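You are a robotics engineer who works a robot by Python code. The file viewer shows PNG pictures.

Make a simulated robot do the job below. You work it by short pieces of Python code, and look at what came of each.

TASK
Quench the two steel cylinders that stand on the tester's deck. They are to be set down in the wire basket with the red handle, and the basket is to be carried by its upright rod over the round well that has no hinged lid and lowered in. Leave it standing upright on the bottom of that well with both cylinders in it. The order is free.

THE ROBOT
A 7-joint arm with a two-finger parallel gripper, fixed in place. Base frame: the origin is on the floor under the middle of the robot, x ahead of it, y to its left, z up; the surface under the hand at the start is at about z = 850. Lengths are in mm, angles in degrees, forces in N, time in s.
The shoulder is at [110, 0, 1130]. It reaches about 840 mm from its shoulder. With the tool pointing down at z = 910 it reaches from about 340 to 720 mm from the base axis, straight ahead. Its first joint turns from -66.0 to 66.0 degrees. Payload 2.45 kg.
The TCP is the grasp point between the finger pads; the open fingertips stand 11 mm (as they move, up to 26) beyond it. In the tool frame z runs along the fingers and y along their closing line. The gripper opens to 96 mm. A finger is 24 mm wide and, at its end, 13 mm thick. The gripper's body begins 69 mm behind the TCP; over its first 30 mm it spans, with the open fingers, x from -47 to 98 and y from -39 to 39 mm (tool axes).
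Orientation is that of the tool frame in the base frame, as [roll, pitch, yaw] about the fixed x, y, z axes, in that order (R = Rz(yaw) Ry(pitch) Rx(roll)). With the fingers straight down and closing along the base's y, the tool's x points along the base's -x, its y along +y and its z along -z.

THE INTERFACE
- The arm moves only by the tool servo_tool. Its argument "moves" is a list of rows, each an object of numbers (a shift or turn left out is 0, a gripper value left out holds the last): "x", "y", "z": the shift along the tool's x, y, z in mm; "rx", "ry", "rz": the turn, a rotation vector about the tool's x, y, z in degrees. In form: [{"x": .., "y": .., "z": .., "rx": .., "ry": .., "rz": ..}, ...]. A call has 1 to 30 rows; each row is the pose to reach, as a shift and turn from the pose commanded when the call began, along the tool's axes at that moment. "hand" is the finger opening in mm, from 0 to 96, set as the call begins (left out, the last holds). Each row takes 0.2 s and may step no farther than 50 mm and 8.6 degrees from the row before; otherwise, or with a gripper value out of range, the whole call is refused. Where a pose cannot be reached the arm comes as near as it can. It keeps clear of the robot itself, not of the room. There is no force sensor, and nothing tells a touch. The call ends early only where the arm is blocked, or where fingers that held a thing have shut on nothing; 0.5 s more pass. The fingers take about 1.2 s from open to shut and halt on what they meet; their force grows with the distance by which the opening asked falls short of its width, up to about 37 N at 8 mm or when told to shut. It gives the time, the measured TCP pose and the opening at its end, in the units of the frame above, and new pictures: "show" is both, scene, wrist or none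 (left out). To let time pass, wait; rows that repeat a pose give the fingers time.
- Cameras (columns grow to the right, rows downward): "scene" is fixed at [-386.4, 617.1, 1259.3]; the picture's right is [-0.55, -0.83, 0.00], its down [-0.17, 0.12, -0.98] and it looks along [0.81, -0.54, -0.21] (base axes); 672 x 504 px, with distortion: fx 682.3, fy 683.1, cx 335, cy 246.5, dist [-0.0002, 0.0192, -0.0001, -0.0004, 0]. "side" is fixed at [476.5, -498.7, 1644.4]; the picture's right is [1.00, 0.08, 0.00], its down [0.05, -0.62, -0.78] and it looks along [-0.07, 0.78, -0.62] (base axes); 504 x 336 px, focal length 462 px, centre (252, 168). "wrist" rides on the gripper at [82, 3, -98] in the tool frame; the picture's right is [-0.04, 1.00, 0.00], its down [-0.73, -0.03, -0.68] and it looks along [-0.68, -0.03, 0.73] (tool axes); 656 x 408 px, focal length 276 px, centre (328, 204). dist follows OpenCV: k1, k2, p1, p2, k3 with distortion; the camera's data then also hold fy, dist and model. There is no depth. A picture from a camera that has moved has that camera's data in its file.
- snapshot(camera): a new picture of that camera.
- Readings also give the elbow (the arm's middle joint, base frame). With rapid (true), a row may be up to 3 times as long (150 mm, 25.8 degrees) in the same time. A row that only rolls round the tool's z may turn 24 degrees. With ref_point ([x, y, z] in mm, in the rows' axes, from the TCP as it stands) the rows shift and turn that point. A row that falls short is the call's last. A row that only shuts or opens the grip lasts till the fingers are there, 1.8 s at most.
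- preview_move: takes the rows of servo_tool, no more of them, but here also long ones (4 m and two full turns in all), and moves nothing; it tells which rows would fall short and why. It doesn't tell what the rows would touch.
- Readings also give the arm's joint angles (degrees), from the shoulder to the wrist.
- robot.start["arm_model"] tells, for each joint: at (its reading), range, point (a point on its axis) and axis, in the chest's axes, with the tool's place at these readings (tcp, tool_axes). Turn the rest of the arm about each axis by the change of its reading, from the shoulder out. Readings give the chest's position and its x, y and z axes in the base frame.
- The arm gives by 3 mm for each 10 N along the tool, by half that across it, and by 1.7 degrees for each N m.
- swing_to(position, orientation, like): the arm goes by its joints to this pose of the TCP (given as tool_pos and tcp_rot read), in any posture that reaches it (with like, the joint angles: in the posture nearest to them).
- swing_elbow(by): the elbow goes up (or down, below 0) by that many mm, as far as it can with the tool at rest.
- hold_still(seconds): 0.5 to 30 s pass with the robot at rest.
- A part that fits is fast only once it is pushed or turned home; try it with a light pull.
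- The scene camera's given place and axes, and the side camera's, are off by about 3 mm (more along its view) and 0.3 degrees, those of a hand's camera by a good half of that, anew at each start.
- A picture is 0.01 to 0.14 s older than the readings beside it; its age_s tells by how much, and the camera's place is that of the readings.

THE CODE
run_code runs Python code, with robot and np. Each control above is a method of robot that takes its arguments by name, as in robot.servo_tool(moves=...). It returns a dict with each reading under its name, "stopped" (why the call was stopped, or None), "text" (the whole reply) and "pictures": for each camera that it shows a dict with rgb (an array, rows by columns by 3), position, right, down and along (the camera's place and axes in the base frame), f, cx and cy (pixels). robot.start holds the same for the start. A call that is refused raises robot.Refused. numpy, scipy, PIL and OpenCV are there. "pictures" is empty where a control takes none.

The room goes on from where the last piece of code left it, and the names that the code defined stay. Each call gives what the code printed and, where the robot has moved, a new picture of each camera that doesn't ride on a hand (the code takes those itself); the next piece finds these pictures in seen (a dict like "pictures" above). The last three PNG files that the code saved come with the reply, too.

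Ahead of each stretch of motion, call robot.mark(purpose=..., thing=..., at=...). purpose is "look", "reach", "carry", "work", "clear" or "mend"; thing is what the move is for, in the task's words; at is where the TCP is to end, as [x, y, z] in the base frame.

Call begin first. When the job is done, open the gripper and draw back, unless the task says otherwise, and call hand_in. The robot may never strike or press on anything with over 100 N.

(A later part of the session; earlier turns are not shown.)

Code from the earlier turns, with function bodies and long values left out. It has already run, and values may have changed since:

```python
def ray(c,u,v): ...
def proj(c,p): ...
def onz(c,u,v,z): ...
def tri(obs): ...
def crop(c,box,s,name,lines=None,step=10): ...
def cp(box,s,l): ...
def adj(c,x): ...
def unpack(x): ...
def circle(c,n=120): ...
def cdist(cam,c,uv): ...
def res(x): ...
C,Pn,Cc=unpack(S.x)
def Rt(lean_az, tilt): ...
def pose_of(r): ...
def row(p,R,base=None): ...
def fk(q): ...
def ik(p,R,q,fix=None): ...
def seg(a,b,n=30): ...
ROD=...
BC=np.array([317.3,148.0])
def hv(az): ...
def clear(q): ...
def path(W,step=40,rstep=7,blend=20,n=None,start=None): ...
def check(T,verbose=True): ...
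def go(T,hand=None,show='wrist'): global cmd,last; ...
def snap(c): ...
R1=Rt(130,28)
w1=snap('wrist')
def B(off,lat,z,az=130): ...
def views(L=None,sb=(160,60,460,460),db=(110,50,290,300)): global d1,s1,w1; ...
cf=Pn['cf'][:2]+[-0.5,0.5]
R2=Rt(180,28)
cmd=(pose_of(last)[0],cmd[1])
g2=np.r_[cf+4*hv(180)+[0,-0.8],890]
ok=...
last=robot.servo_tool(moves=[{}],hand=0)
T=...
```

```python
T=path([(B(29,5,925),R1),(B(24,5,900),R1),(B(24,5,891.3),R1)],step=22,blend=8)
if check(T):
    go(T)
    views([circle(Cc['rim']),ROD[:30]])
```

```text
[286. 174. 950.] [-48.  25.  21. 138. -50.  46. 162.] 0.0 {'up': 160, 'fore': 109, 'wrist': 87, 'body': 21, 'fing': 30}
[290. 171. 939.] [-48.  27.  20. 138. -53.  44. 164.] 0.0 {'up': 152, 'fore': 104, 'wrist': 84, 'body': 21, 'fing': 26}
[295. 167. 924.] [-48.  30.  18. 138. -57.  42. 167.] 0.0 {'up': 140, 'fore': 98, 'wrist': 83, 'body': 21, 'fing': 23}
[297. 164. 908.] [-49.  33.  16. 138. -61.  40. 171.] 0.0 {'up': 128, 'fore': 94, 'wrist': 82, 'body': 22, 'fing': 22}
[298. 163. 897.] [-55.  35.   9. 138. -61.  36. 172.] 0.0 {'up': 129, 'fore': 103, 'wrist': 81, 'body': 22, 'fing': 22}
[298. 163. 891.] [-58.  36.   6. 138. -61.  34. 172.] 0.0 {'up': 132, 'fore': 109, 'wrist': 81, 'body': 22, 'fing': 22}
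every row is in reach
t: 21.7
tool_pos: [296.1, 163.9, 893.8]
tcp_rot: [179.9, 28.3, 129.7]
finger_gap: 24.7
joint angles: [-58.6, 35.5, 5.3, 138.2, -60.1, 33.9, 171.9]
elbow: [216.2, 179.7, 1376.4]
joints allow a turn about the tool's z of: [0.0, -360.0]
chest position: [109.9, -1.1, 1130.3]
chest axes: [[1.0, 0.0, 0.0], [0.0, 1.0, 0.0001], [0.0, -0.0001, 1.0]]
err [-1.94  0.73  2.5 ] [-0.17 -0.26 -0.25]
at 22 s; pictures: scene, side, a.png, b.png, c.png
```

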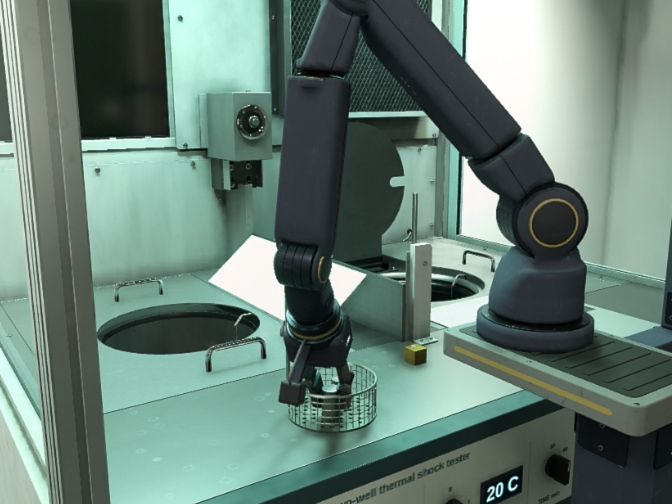

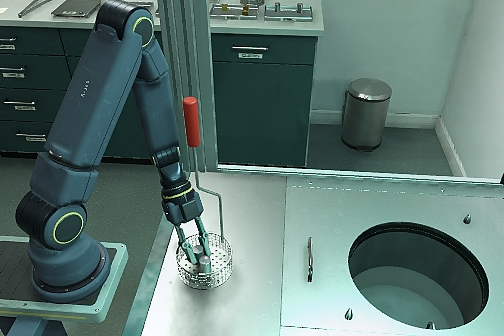

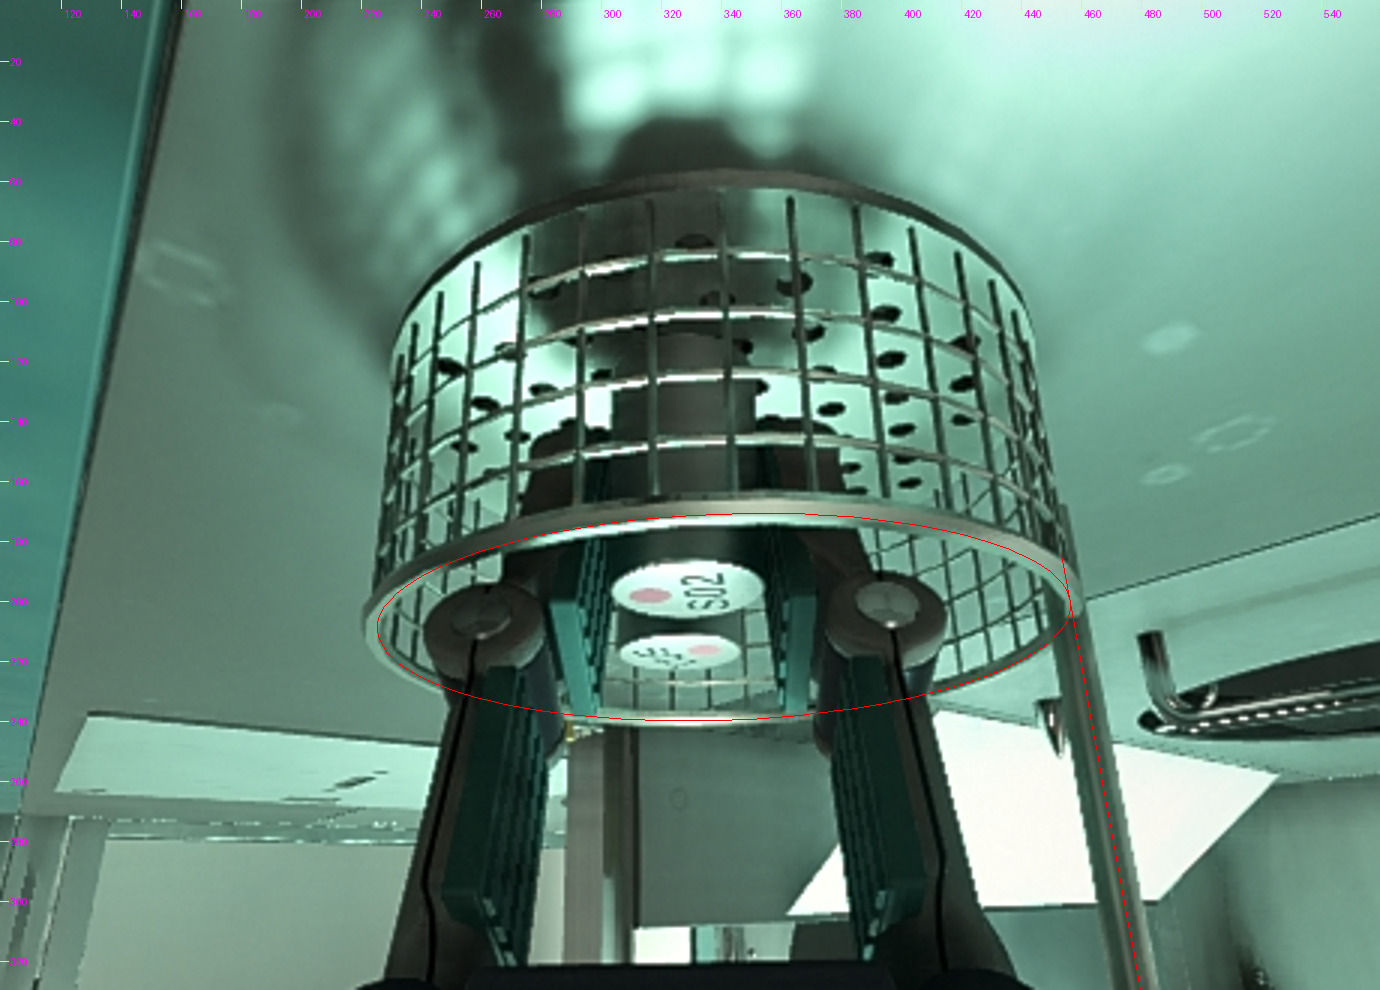

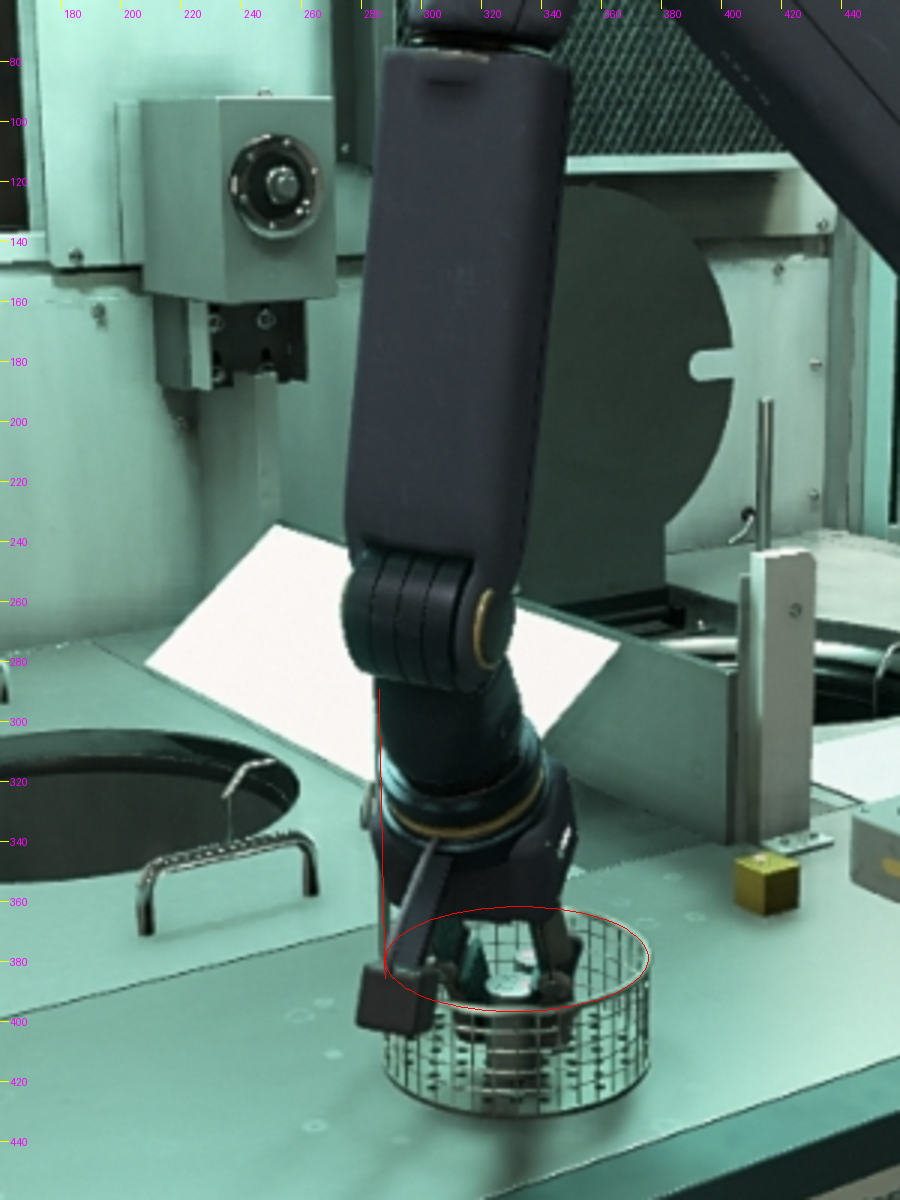

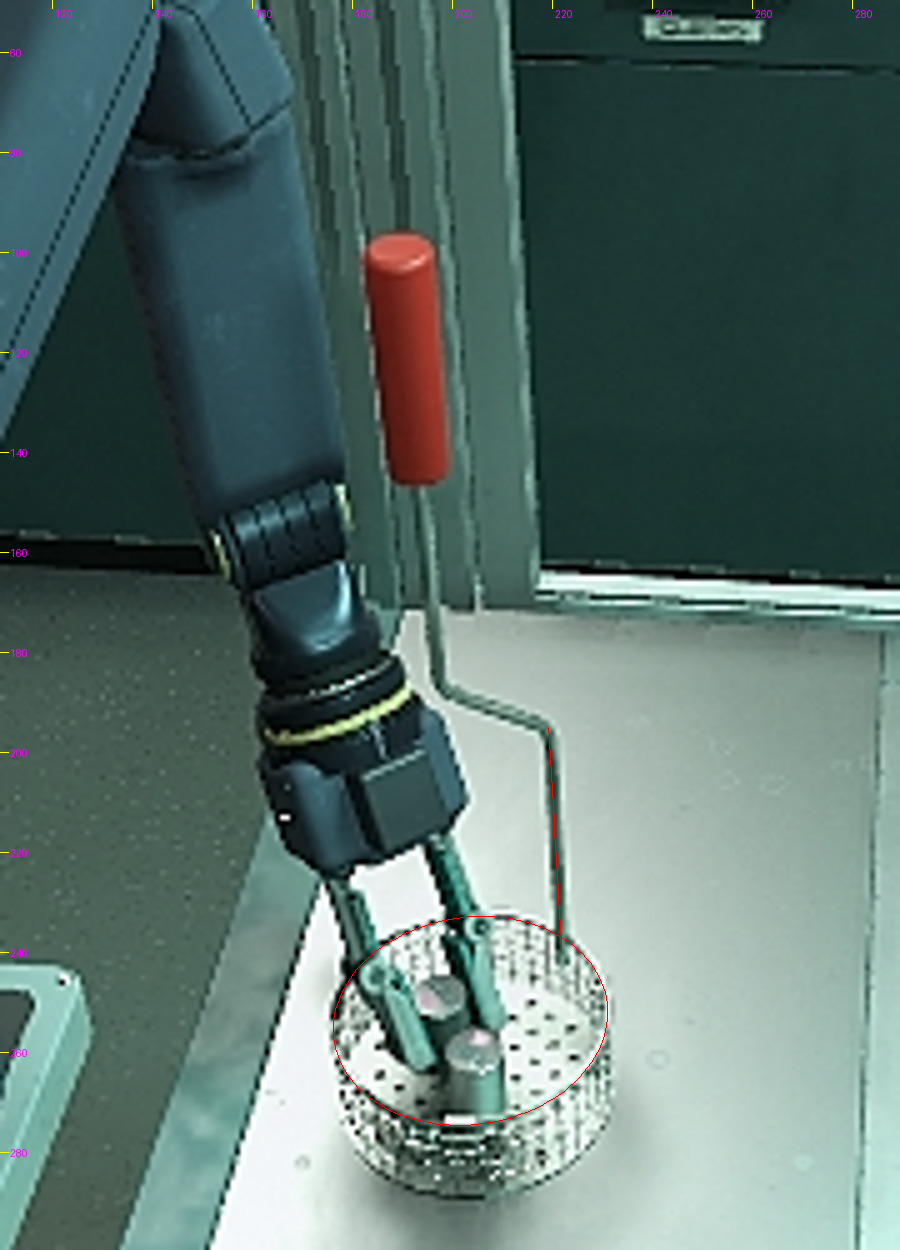

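```python
robot.mark(purpose='clear',thing='second steel cylinder in the wire basket',at=B(50,6,950).tolist())
go([(cmd[0]+np.r_[-0.8*hv(130),-1],R1)]*2,hand=33)
views([circle(Cc['rim']),ROD[:30]])
WC=Cc['well'][:2]
for az,tl in [(130,50),(130,55),(130,60),(145,55),(160,55),(145,65),(130,70)]:
    print(az,tl)
    q=np.array(last['joint angles'])
    for p,R in [(B(80,5,1050),Rt(130,40)),(np.r_[BC+60*hv(az),1230],Rt(az,tl)),(np.r_[BC,1235],Rt(az,tl)),(np.r_[BC,1300],Rt(az,tl)),([540,165,1300],Rt(165,tl)),(np.r_[WC,1300],Rt(190,tl)),(np.r_[WC,1130],Rt(190,tl)),(np.r_[WC,1000],Rt(190,tl))]:
        q,e=ik(np.array(p,float),R,q);J=fk(q)[2];print('   ',np.round(p),q.round(),round(e,3),J[3].round(),J[5].round())
```

```text
t: 22.6
tool_pos: [297.0, 162.8, 889.0]
tcp_rot: [-180.0, 28.0, 129.8]
finger_gap: 32.7
joint angles: [-58.7, 36.2, 5.0, 138.2, -60.8, 33.2, 172.5]
elbow: [220.5, 183.6, 1373.5]
joints allow a turn about the tool's z of: [0.0, -360.0]
chest position: [109.9, -1.0, 1130.3]
chest axes: [[1.0, 0.0, 0.0], [0.0, 1.0, 0.0], [0.0, 0.0, 1.0]]
err [-1.56  0.24 -1.3 ] [-0.   0.  -0.2]
130 50
    [ 262.  206. 1050.] [-63.  17.  18. 126. -36.  72. 153.] 0.0 [ 156.  107. 1432.] [ 173.  313. 1216.]
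    [ 279.  194. 1230.] [-61.   2.  18. 109. -38. 103. 133.] 0.0 [ 121.   38. 1451.] [ 172.  321. 1369.]
    [ 317.  148. 1235.] [-56.  -4.  13. 115. -42.  97. 124.] 0.0 [ 107.    6. 1454.] [ 211.  275. 1374.]
    [ 317.  148. 1300.] [-56.  -6.  13. 104. -43. 106. 115.] 0.0 [ 101.   -3. 1454.] [ 211.  275. 1439.]
    [ 540  165 1300] [-43.   3.  -6.  95. -46.  57.  70.] 0.0 [ 143.   26. 1451.] [ 380.  208. 1439.]
    [ 775.  181. 1300.] [-16.  43.   5.  34. -11.  53.  10.] 0.0 [ 341.   66. 1347.] [ 611.  153. 1439.]
    [ 775.  181. 1130.] [-18.  42.  -1.  69. -15.  20.  19.] 0.0 [ 336.   70. 1351.] [ 611.  153. 1269.]
    [ 775.  181. 1000.] [-22.  53.  -9.  75. -15.   2.  25.] 0.0 [ 366.   99. 1301.] [ 611.  153. 1139.]
130 55
    [ 262.  206. 1050.] [-63.  17.  18. 126. -36.  72. 153.] 0.0 [ 156.  107. 1432.] [ 173.  313. 1216.]
    [ 279.  194. 1230.] [-63.   5.  18. 110. -41. 106. 135.] 0.0 [ 125.   49. 1450.] [ 165.  330. 1354.]
    [ 317.  148. 1235.] [-58.  -2.  14. 116. -45.  99. 128.] 0.0 [ 112.   15. 1453.] [ 203.  284. 1359.]
    [ 317.  148. 1300.] [-57.  -5.  14. 106. -47. 107. 118.] 0.0 [ 105.    3. 1454.] [ 203.  284. 1424.]
    [ 540  165 1300] [-44.   2.  -5.  99. -54.  55.  77.] 0.0 [ 138.   23. 1452.] [ 369.  211. 1424.]
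    [ 775.  181. 1300.] [-14.  38.   8.  47. -16.  42.  14.] 0.0 [ 323.   55. 1368.] [ 600.  151. 1424.]
    [ 775.  181. 1130.] [-19.  41.  -4.  74. -22.  11.  27.] 0.0 [ 330.   74. 1356.] [ 600.  151. 1254.]
    [ 775.  181. 1000.] [-28.  54. -18.  79. -20.  -7.  35.] 0.0 [ 358.  121. 1298.] [ 600.  151. 1124.]
130 60
    [ 262.  206. 1050.] [-63.  17.  18. 126. -36.  72. 153.] 0.0 [ 156.  107. 1432.] [ 173.  313. 1216.]
    [ 279.  194. 1230.] [-64.   7.  19. 110. -43. 108. 138.] 0.0 [ 130.   61. 1447.] [ 158.  338. 1338.]
    [ 317.  148. 1235.] [-58.  -0.  15. 117. -47. 102. 131.] 0.0 [ 117.   25. 1453.] [ 197.  292. 1343.]
    [ 317.  148. 1300.] [-58.  -3.  15. 107. -50. 109. 120.] 0.0 [ 108.   10. 1454.] [ 197.  292. 1408.]
    [ 540  165 1300] [-44.   1.  -3. 103. -63.  54.  85.] 0.0 [ 135.   21. 1452.] [ 359.  214. 1408.]
    [ 775.  181. 1300.] [-11.  35.  12.  55. -25.  32.  21.] 0.0 [ 311.   45. 1379.] [ 590.  149. 1408.]
    [ 775.  181. 1130.] [-25.  41. -12.  79. -32.   2.  42.] 0.0 [ 322.   91. 1357.] [ 590.  149. 1238.]
    [ 775.  181. 1000.] [-37.  58. -31.  82. -22. -16.  48.] 0.0 [ 348.  157. 1283.] [ 590.  149. 1108.]
145 55
    [ 262.  206. 1050.] [-63.  17.  18. 126. -36.  72. 153.] 0.0 [ 156.  107. 1432.] [ 173.  313. 1216.]
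    [ 268.  182. 1230.] [-64.  -5.  22. 119. -44.  98. 128.] 0.0 [ 100.    3. 1454.] [ 123.  284. 1354.]
    [ 317.  148. 1235.] [-59. -10.  15. 123. -48.  90. 119.] 0.0 [  89.  -22. 1453.] [ 172.  250. 1359.]
    [ 317.  148. 1300.] [-58. -12.  15. 112. -49.  98. 108.] 0.0 [  81.  -34. 1451.] [ 172.  250. 1424.]
    [ 540  165 1300] [-47.   2.  -8.  99. -54.  55.  77.] 0.0 [ 138.   23. 1452.] [ 369.  211. 1424.]
    [ 775.  181. 1300.] [-15.  38.   5.  47. -14.  41.  13.] 0.0 [ 322.   58. 1368.] [ 600.  151. 1424.]
    [ 775.  181. 1130.] [-20.  41.  -5.  74. -19.  11.  25.] 0.0 [ 329.   76. 1356.] [ 600.  151. 1254.]
    [ 775.  181. 1000.] [-28.  54. -17.  79. -17.  -7.  32.] 0.0 [ 359.  120. 1298.] [ 600.  151. 1124.]
160 55
    [ 262.  206. 1050.] [-63.  17.  18. 126. -36.  72. 153.] 0.0 [ 156.  107. 1432.] [ 173.  313. 1216.]
    [ 261.  169. 1230.] [-64. -16.  24. 128. -45.  88. 117.] 0.0 [  71.  -54. 1447.] [  94.  229. 1354.]
    [ 317.  148. 1235.] [-60. -19.  15. 130. -51.  79. 109.] 0.0 [  65.  -65. 1444.] [ 151.  209. 1359.]
    [ 317.  148. 1300.] [-60. -21.  14. 119. -50.  86.  98.] 0.0 [  59.  -75. 1441.] [ 151.  209. 1424.]
    [ 540  165 1300] [-50.   2. -11.  99. -54.  55.  77.] 0.0 [ 137.   24. 1452.] [ 369.  211. 1424.]
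    [ 775.  181. 1300.] [-16.  38.   3.  47. -12.  41.  12.] 0.0 [ 321.   60. 1368.] [ 600.  151. 1424.]
    [ 775.  181. 1130.] [-21.  41.  -6.  74. -16.  11.  23.] 0.0 [ 328.   78. 1355.] [ 600.  151. 1254.]
    [ 775.  181. 1000.] [-27.  54. -16.  79. -14.  -7.  29.] 0.0 [ 359.  118. 1298.] [ 600.  151. 1124.]
145 65
    [ 262.  206. 1050.] [-63.  17.  18. 126. -36.  72. 153.] 0.0 [ 156.  107. 1432.] [ 173.  313. 1216.]
    [ 268.  182. 1230.] [-64.  -0.  27. 121. -49. 103. 134.] 0.0 [ 109.   27. 1453.] [ 107.  295. 1322.]
    [ 317.  148. 1235.] [-58.  -6.  21. 126. -55.  95. 127.] 0.0 [  97.   -3. 1454.] [ 157.  261. 1327.]
    [ 317.  148. 1300.] [-57. -10.  19. 117. -56. 100. 114.] 0.0 [  85.  -23. 1452.] [ 157.  261. 1392.]
    [ 540  165 1300] [-44.   1.  -2. 106. -71.  53.  93.] 0.0 [ 133.   20. 1452.] [ 350.  216. 1392.]
    [ 775.  181. 1300.] [ -9.  33.  14.  62. -36.  24.  32.] 0.0 [ 303.   38. 1387.] [ 582.  147. 1392.]
    [ 775.  181. 1130.] [-37.  44. -31.  83. -38.  -9.  58.] 0.0 [ 311.  132. 1347.] [ 582.  147. 1222.]
    [ 775.  181. 1000.] [-45.  64. -45.  85. -18. -25.  57.] 0.0 [ 335.  195. 1254.] [ 582.  147. 1092.]
130 70
    [ 262.  206. 1050.] [-63.  17.  18. 126. -36.  72. 153.] 0.0 [ 156.  107. 1432.] [ 173.  313. 1216.]
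    [ 279.  194. 1230.] [-64.  12.  22. 112. -48. 114. 142.] 0.0 [ 140.   84. 1441.] [ 148.  350. 1304.]
    [ 317.  148. 1235.] [-58.   4.  19. 119. -53. 107. 136.] 0.0 [ 129.   47. 1450.] [ 186.  304. 1309.]
    [ 317.  148. 1300.] [-57.  -0.  19. 111. -56. 113. 124.] 0.0 [ 116.   24. 1453.] [ 186.  304. 1374.]
    [ 540  165 1300] [-42.   1.   1. 110. -80.  54. 101.] 0.0 [ 133.   21. 1452.] [ 343.  218. 1374.]
    [ 775.  181. 1300.] [ -9.  31.  15.  68. -53.  17.  49.] 0.0 [ 298.   35. 1391.] [ 574.  146. 1374.]
    [ 775.  181. 1130.] [-49.  52. -53.  86. -35. -21.  71.] 0.0 [ 300.  185. 1315.] [ 574.  146. 1204.]
    [ 775.  181. 1000.] [-52.  73. -58.  86. -13. -32.  66.] 0.0 [ 322.  229. 1212.] [ 574.  146. 1074.]
at 23 s; pictures: scene, side, a.png, b.png, c.png
```

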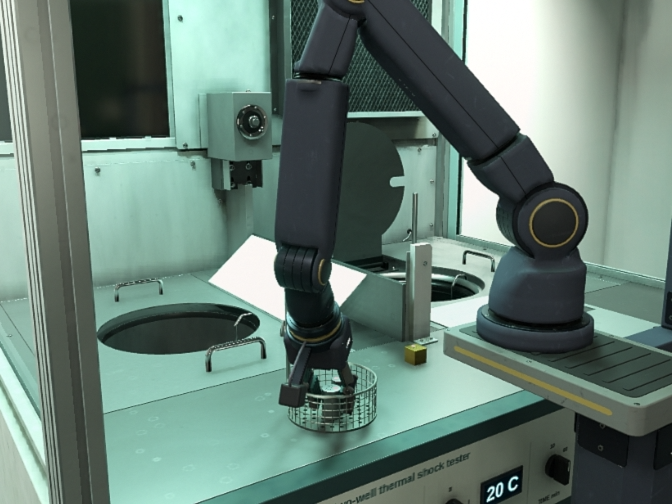

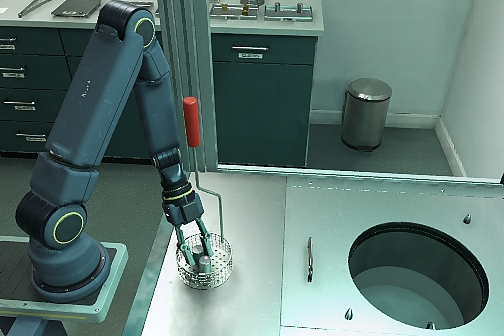

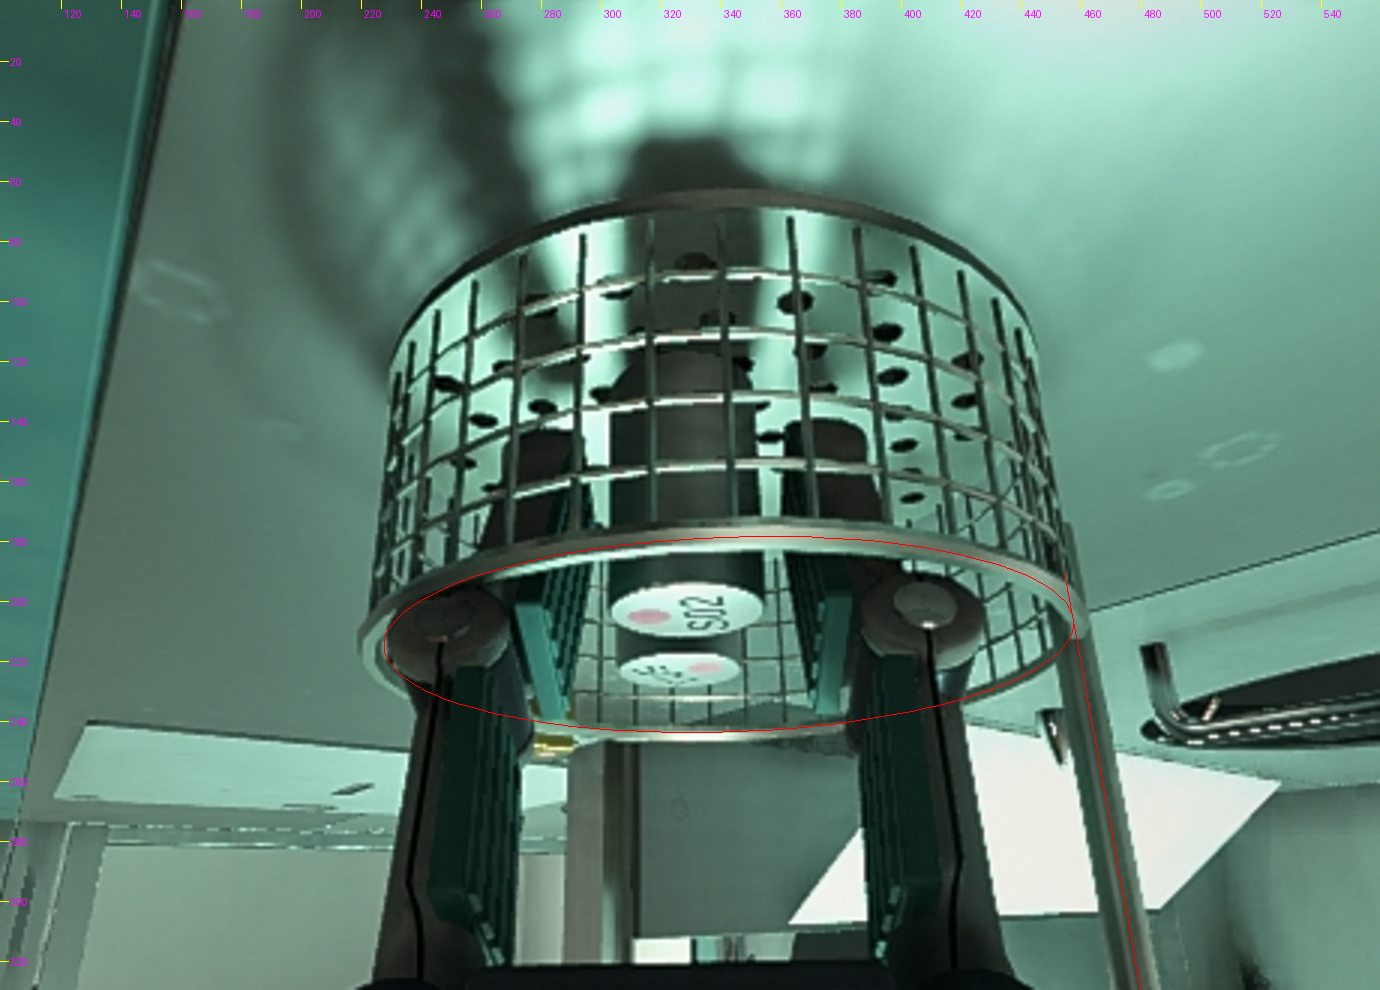

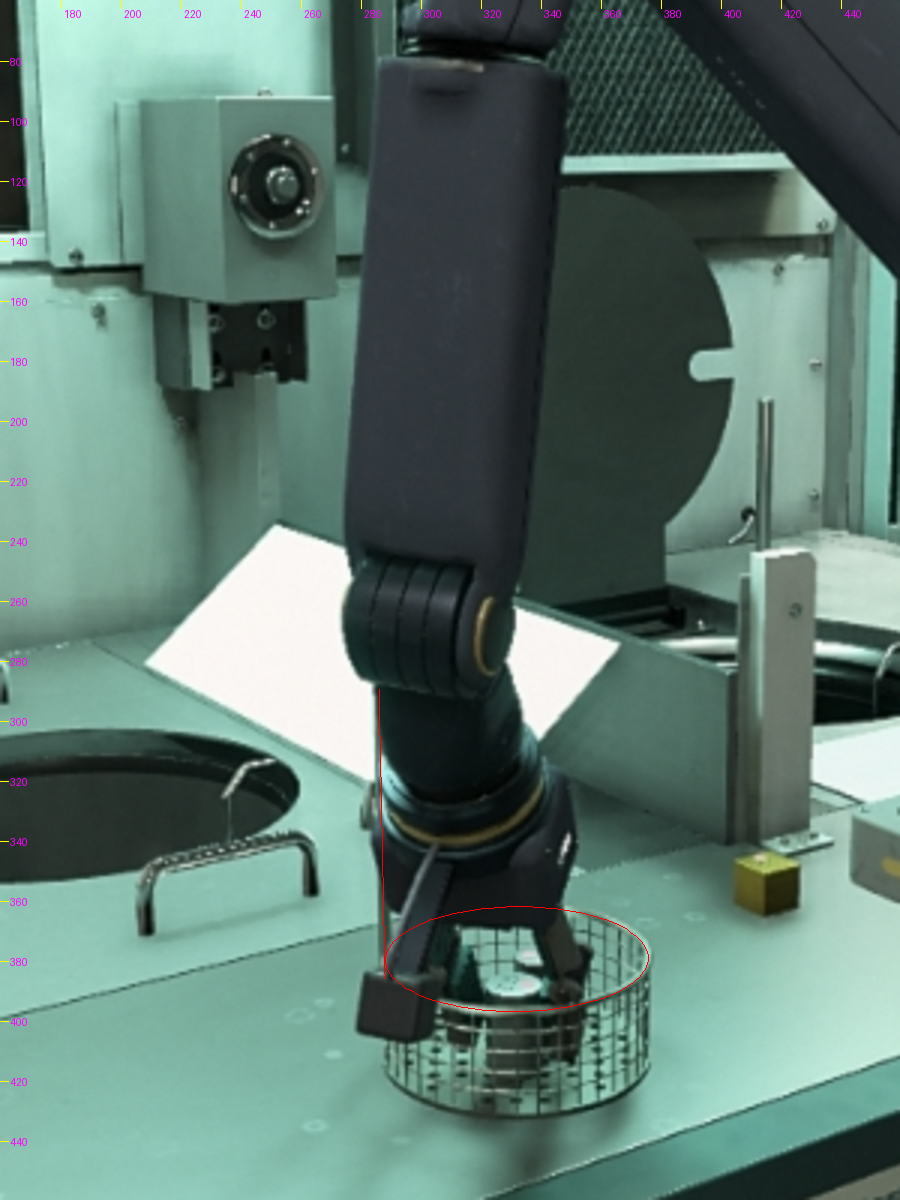

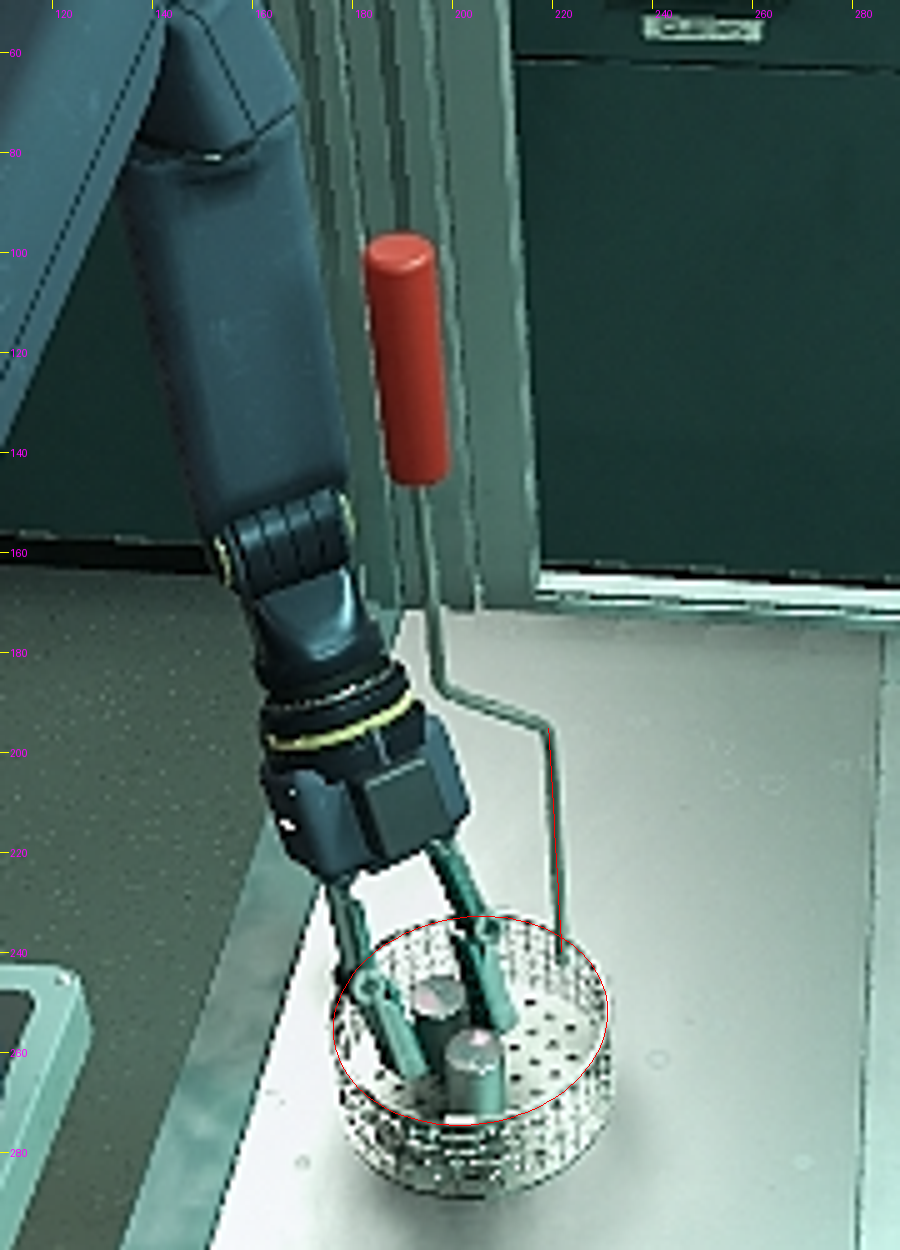

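```python
print('deck handle top',tri([(C['sc'],213,347.5),(C['wr'],291,175)]))
R3=Rt(140,50); g3=np.r_[BC+2*hv(140),1228]
pre3=np.r_[BC+58*hv(140),1230]
T=path([(B(25,4,912),R1),(B(34,5,942),R1),(B(72,6,1010),Rt(132,33)),(np.r_[BC+72*hv(140),1195],Rt(139,48)),(pre3,R3)],step=34,blend=12)
if check(T):
    robot.mark(purpose='reach',thing="red handle on the basket's upright rod",at=g3.tolist())
    go(T)
    views([circle(Cc['rim']),ROD,circle([*BC,1270,11]),circle([*BC,1180,11])],sb=(160,0,460,460),db=(110,0,290,300))
    crop(w1,(0,0,656,408),2,'a.png',[ROD[30:],circle([*BC,1270,11]),circle([*BC,1180,11])],20)
```

```text
deck handle top (array([539.7, 220.5, 890.4]), [1.8, 1.8])
[298. 164. 901.] [-57.  34.   6. 138. -58.  35. 169.] 0.0 {'up': 138, 'fore': 108, 'wrist': 81, 'body': 21, 'fing': 21}
[296. 167. 923.] [-56.  29.   9. 138. -53.  38. 164.] 0.0 {'up': 150, 'fore': 109, 'wrist': 82, 'body': 20, 'fing': 22}
[288. 175. 953.] [-55.  24.  13. 137. -47.  44. 158.] 0.0 {'up': 169, 'fore': 120, 'wrist': 87, 'body': 21, 'fing': 28}
[277. 187. 980.] [-57.  21.  15. 135. -42.  51. 155.] 0.0 {'up': 184, 'fore': 138, 'wrist': 104, 'body': 44, 'fing': 41}
[ 268.  198. 1009.] [-59.  17.  18. 132. -38.  58. 153.] 0.0 {'up': 196, 'fore': 155, 'wrist': 124, 'body': 68, 'fing': 55}
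[ 266.  198. 1040.] [-59.  14.  19. 130. -36.  65. 150.] 0.0 {'up': 209, 'fore': 167, 'wrist': 130, 'body': 74, 'fing': 63}
[ 265.  198. 1072.] [-60.  10.  20. 128. -36.  71. 146.] 0.0 {'up': 221, 'fore': 179, 'wrist': 133, 'body': 78, 'fing': 70}
[ 264.  197. 1104.] [-61.   7.  20. 126. -35.  77. 143.] 0.0 {'up': 230, 'fore': 191, 'wrist': 137, 'body': 81, 'fing': 71}
[ 264.  196. 1136.] [-61.   4.  21. 124. -35.  83. 140.] 0.0 {'up': 238, 'fore': 203, 'wrist': 140, 'body': 85, 'fing': 72}
[ 263.  195. 1167.] [-62.   1.  21. 121. -36.  89. 136.] 0.0 {'up': 244, 'fore': 216, 'wrist': 143, 'body': 89, 'fing': 73}
[ 264.  193. 1199.] [-62.  -1.  22. 118. -38.  94. 132.] 0.0 {'up': 249, 'fore': 228, 'wrist': 144, 'body': 91, 'fing': 72}
[ 270.  188. 1220.] [-62.  -3.  21. 116. -39.  97. 129.] 0.0 {'up': 253, 'fore': 232, 'wrist': 138, 'body': 89, 'fing': 65}
[ 273.  185. 1230.] [-61.  -4.  21. 115. -40.  98. 127.] 0.0 {'up': 255, 'fore': 234, 'wrist': 136, 'body': 90, 'fing': 61}
every row is in reach
t: 25.6
tool_pos: [273.1, 186.0, 1230.9]
tcp_rot: [179.9, 50.1, 139.7]
finger_gap: 32.7
joint angles: [-53.2, -4.0, 28.3, 115.1, -39.5, 97.4, 126.5]
elbow: [98.8, 7.5, 1452.3]
joints allow a turn about the tool's z of: [40.0, -290.0]
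chest position: [109.9, -1.0, 1130.3]
chest axes: [[1.0, 0.0, 0.0], [0.0, 1.0, 0.0], [0.0, 0.0, 1.0]]
err [0.23 0.72 0.9 ] [-0.02 -0.12 -0.22]
at 26 s; pictures: scene, side, b.png, c.png, a.png
```

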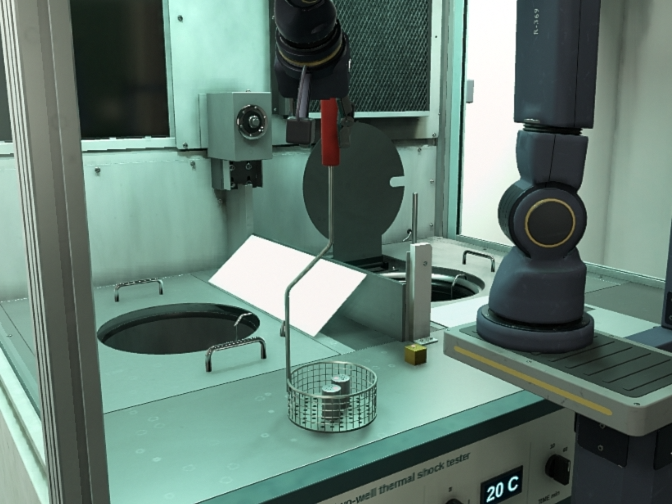

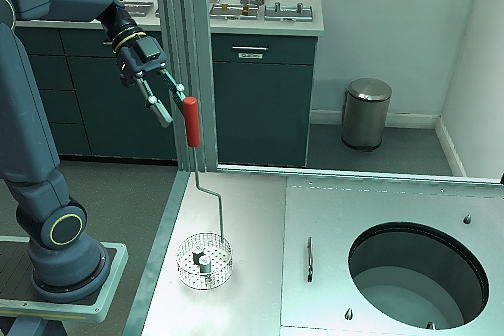

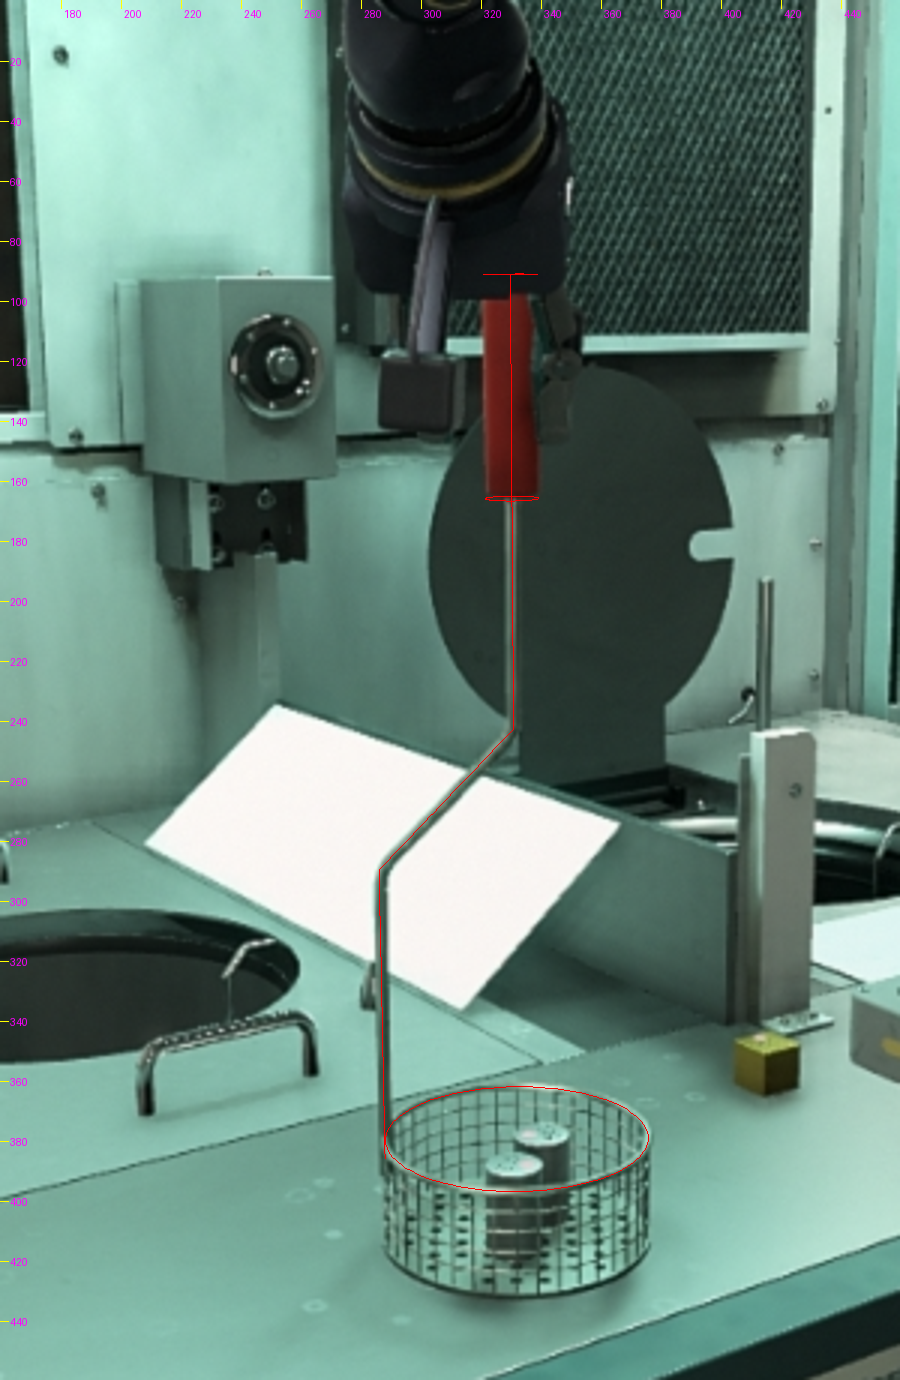

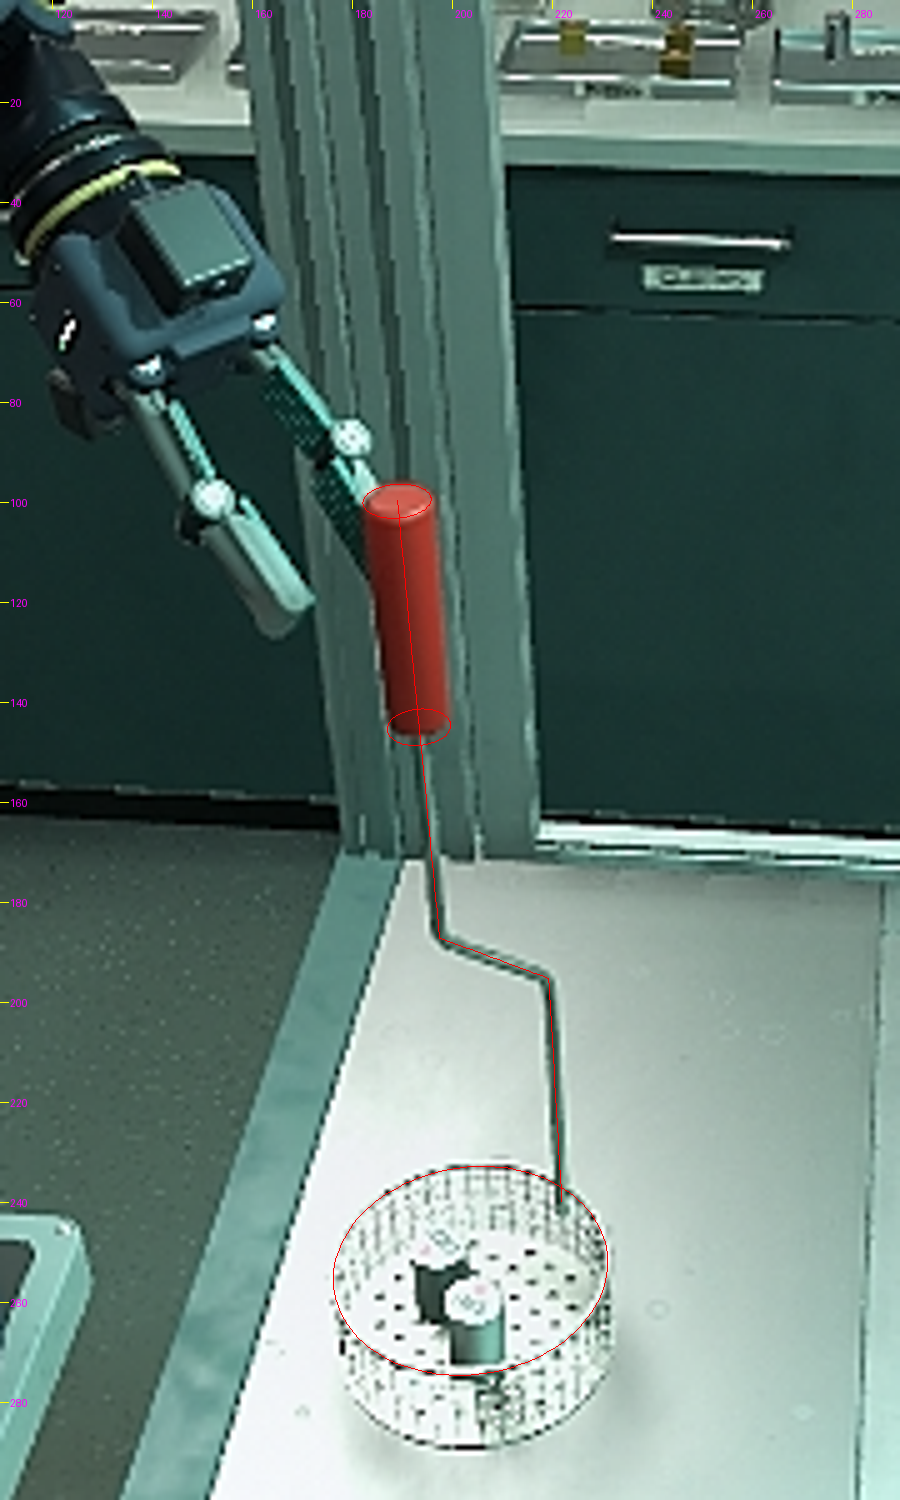

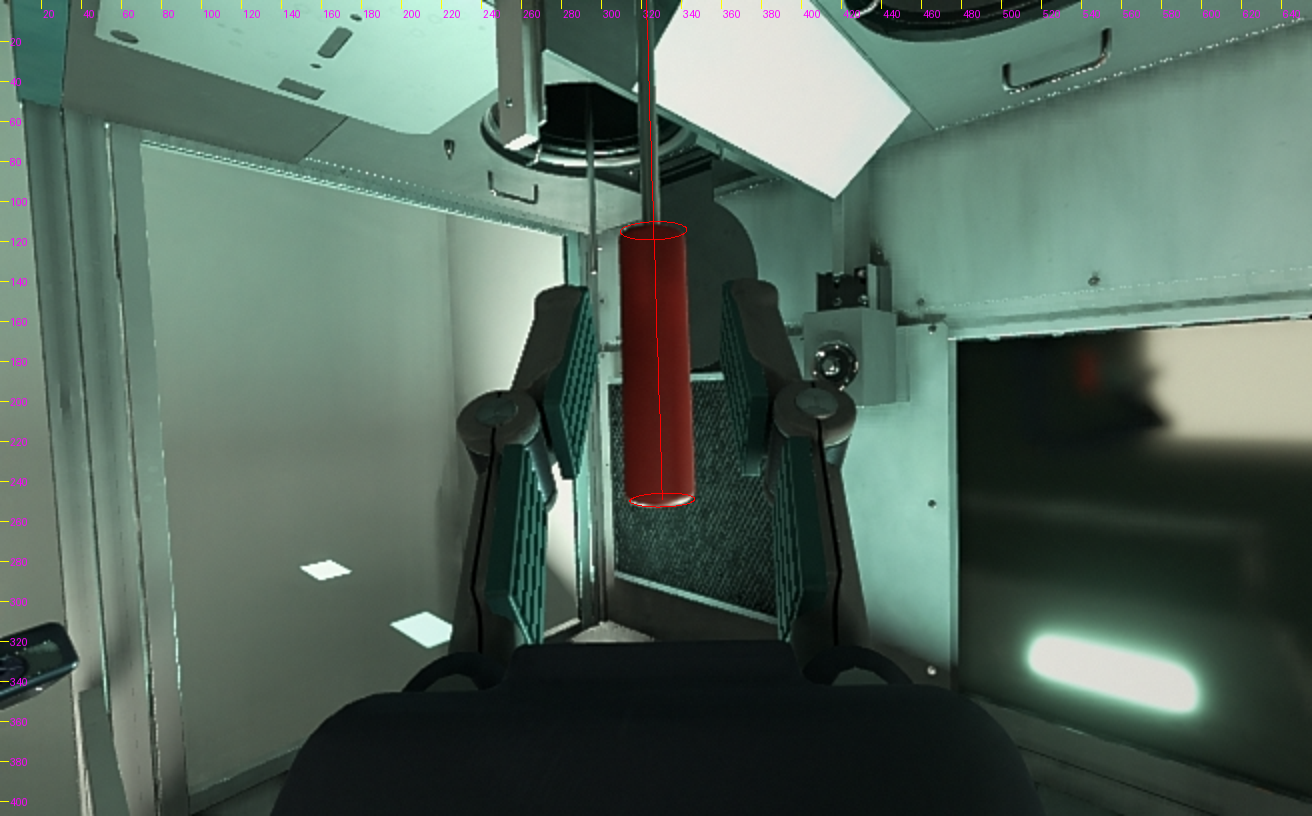

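```python
g3=np.r_[BC+2*hv(140)+[-0.3,-0.5],1227]
T=path([(g3,R3)],step=18)
if check(T,False):
    go(T,hand=44)
    views([circle(Cc['rim']),ROD,circle([*BC,1270,11]),circle([*BC,1180,11])],sb=(160,0,460,460),db=(110,0,290,300))
    crop(w1,(0,0,656,408),2,'a.png',[ROD[30:],circle([*BC,1270,11]),circle([*BC,1180,11])],20)
```

```text
every row is in reach
t: 27.0
tool_pos: [315.0, 149.6, 1224.9]
tcp_rot: [180.0, 50.1, 139.5]
finger_gap: 44.1
joint angles: [-48.4, -8.7, 22.0, 120.5, -42.9, 89.3, 119.1]
elbow: [88.7, -13.1, 1448.7]
joints allow a turn about the tool's z of: [50.0, -290.0]
chest position: [109.9, -1.0, 1130.3]
chest axes: [[1.0, 0.0, 0.0], [0.0, 1.0, 0.0], [0.0, 0.0, 1.0]]
err [-0.47  0.81 -2.1 ] [-0.06 -0.08 -0.5 ]
at 27 s; pictures: scene, side, b.png, c.png, a.png
```

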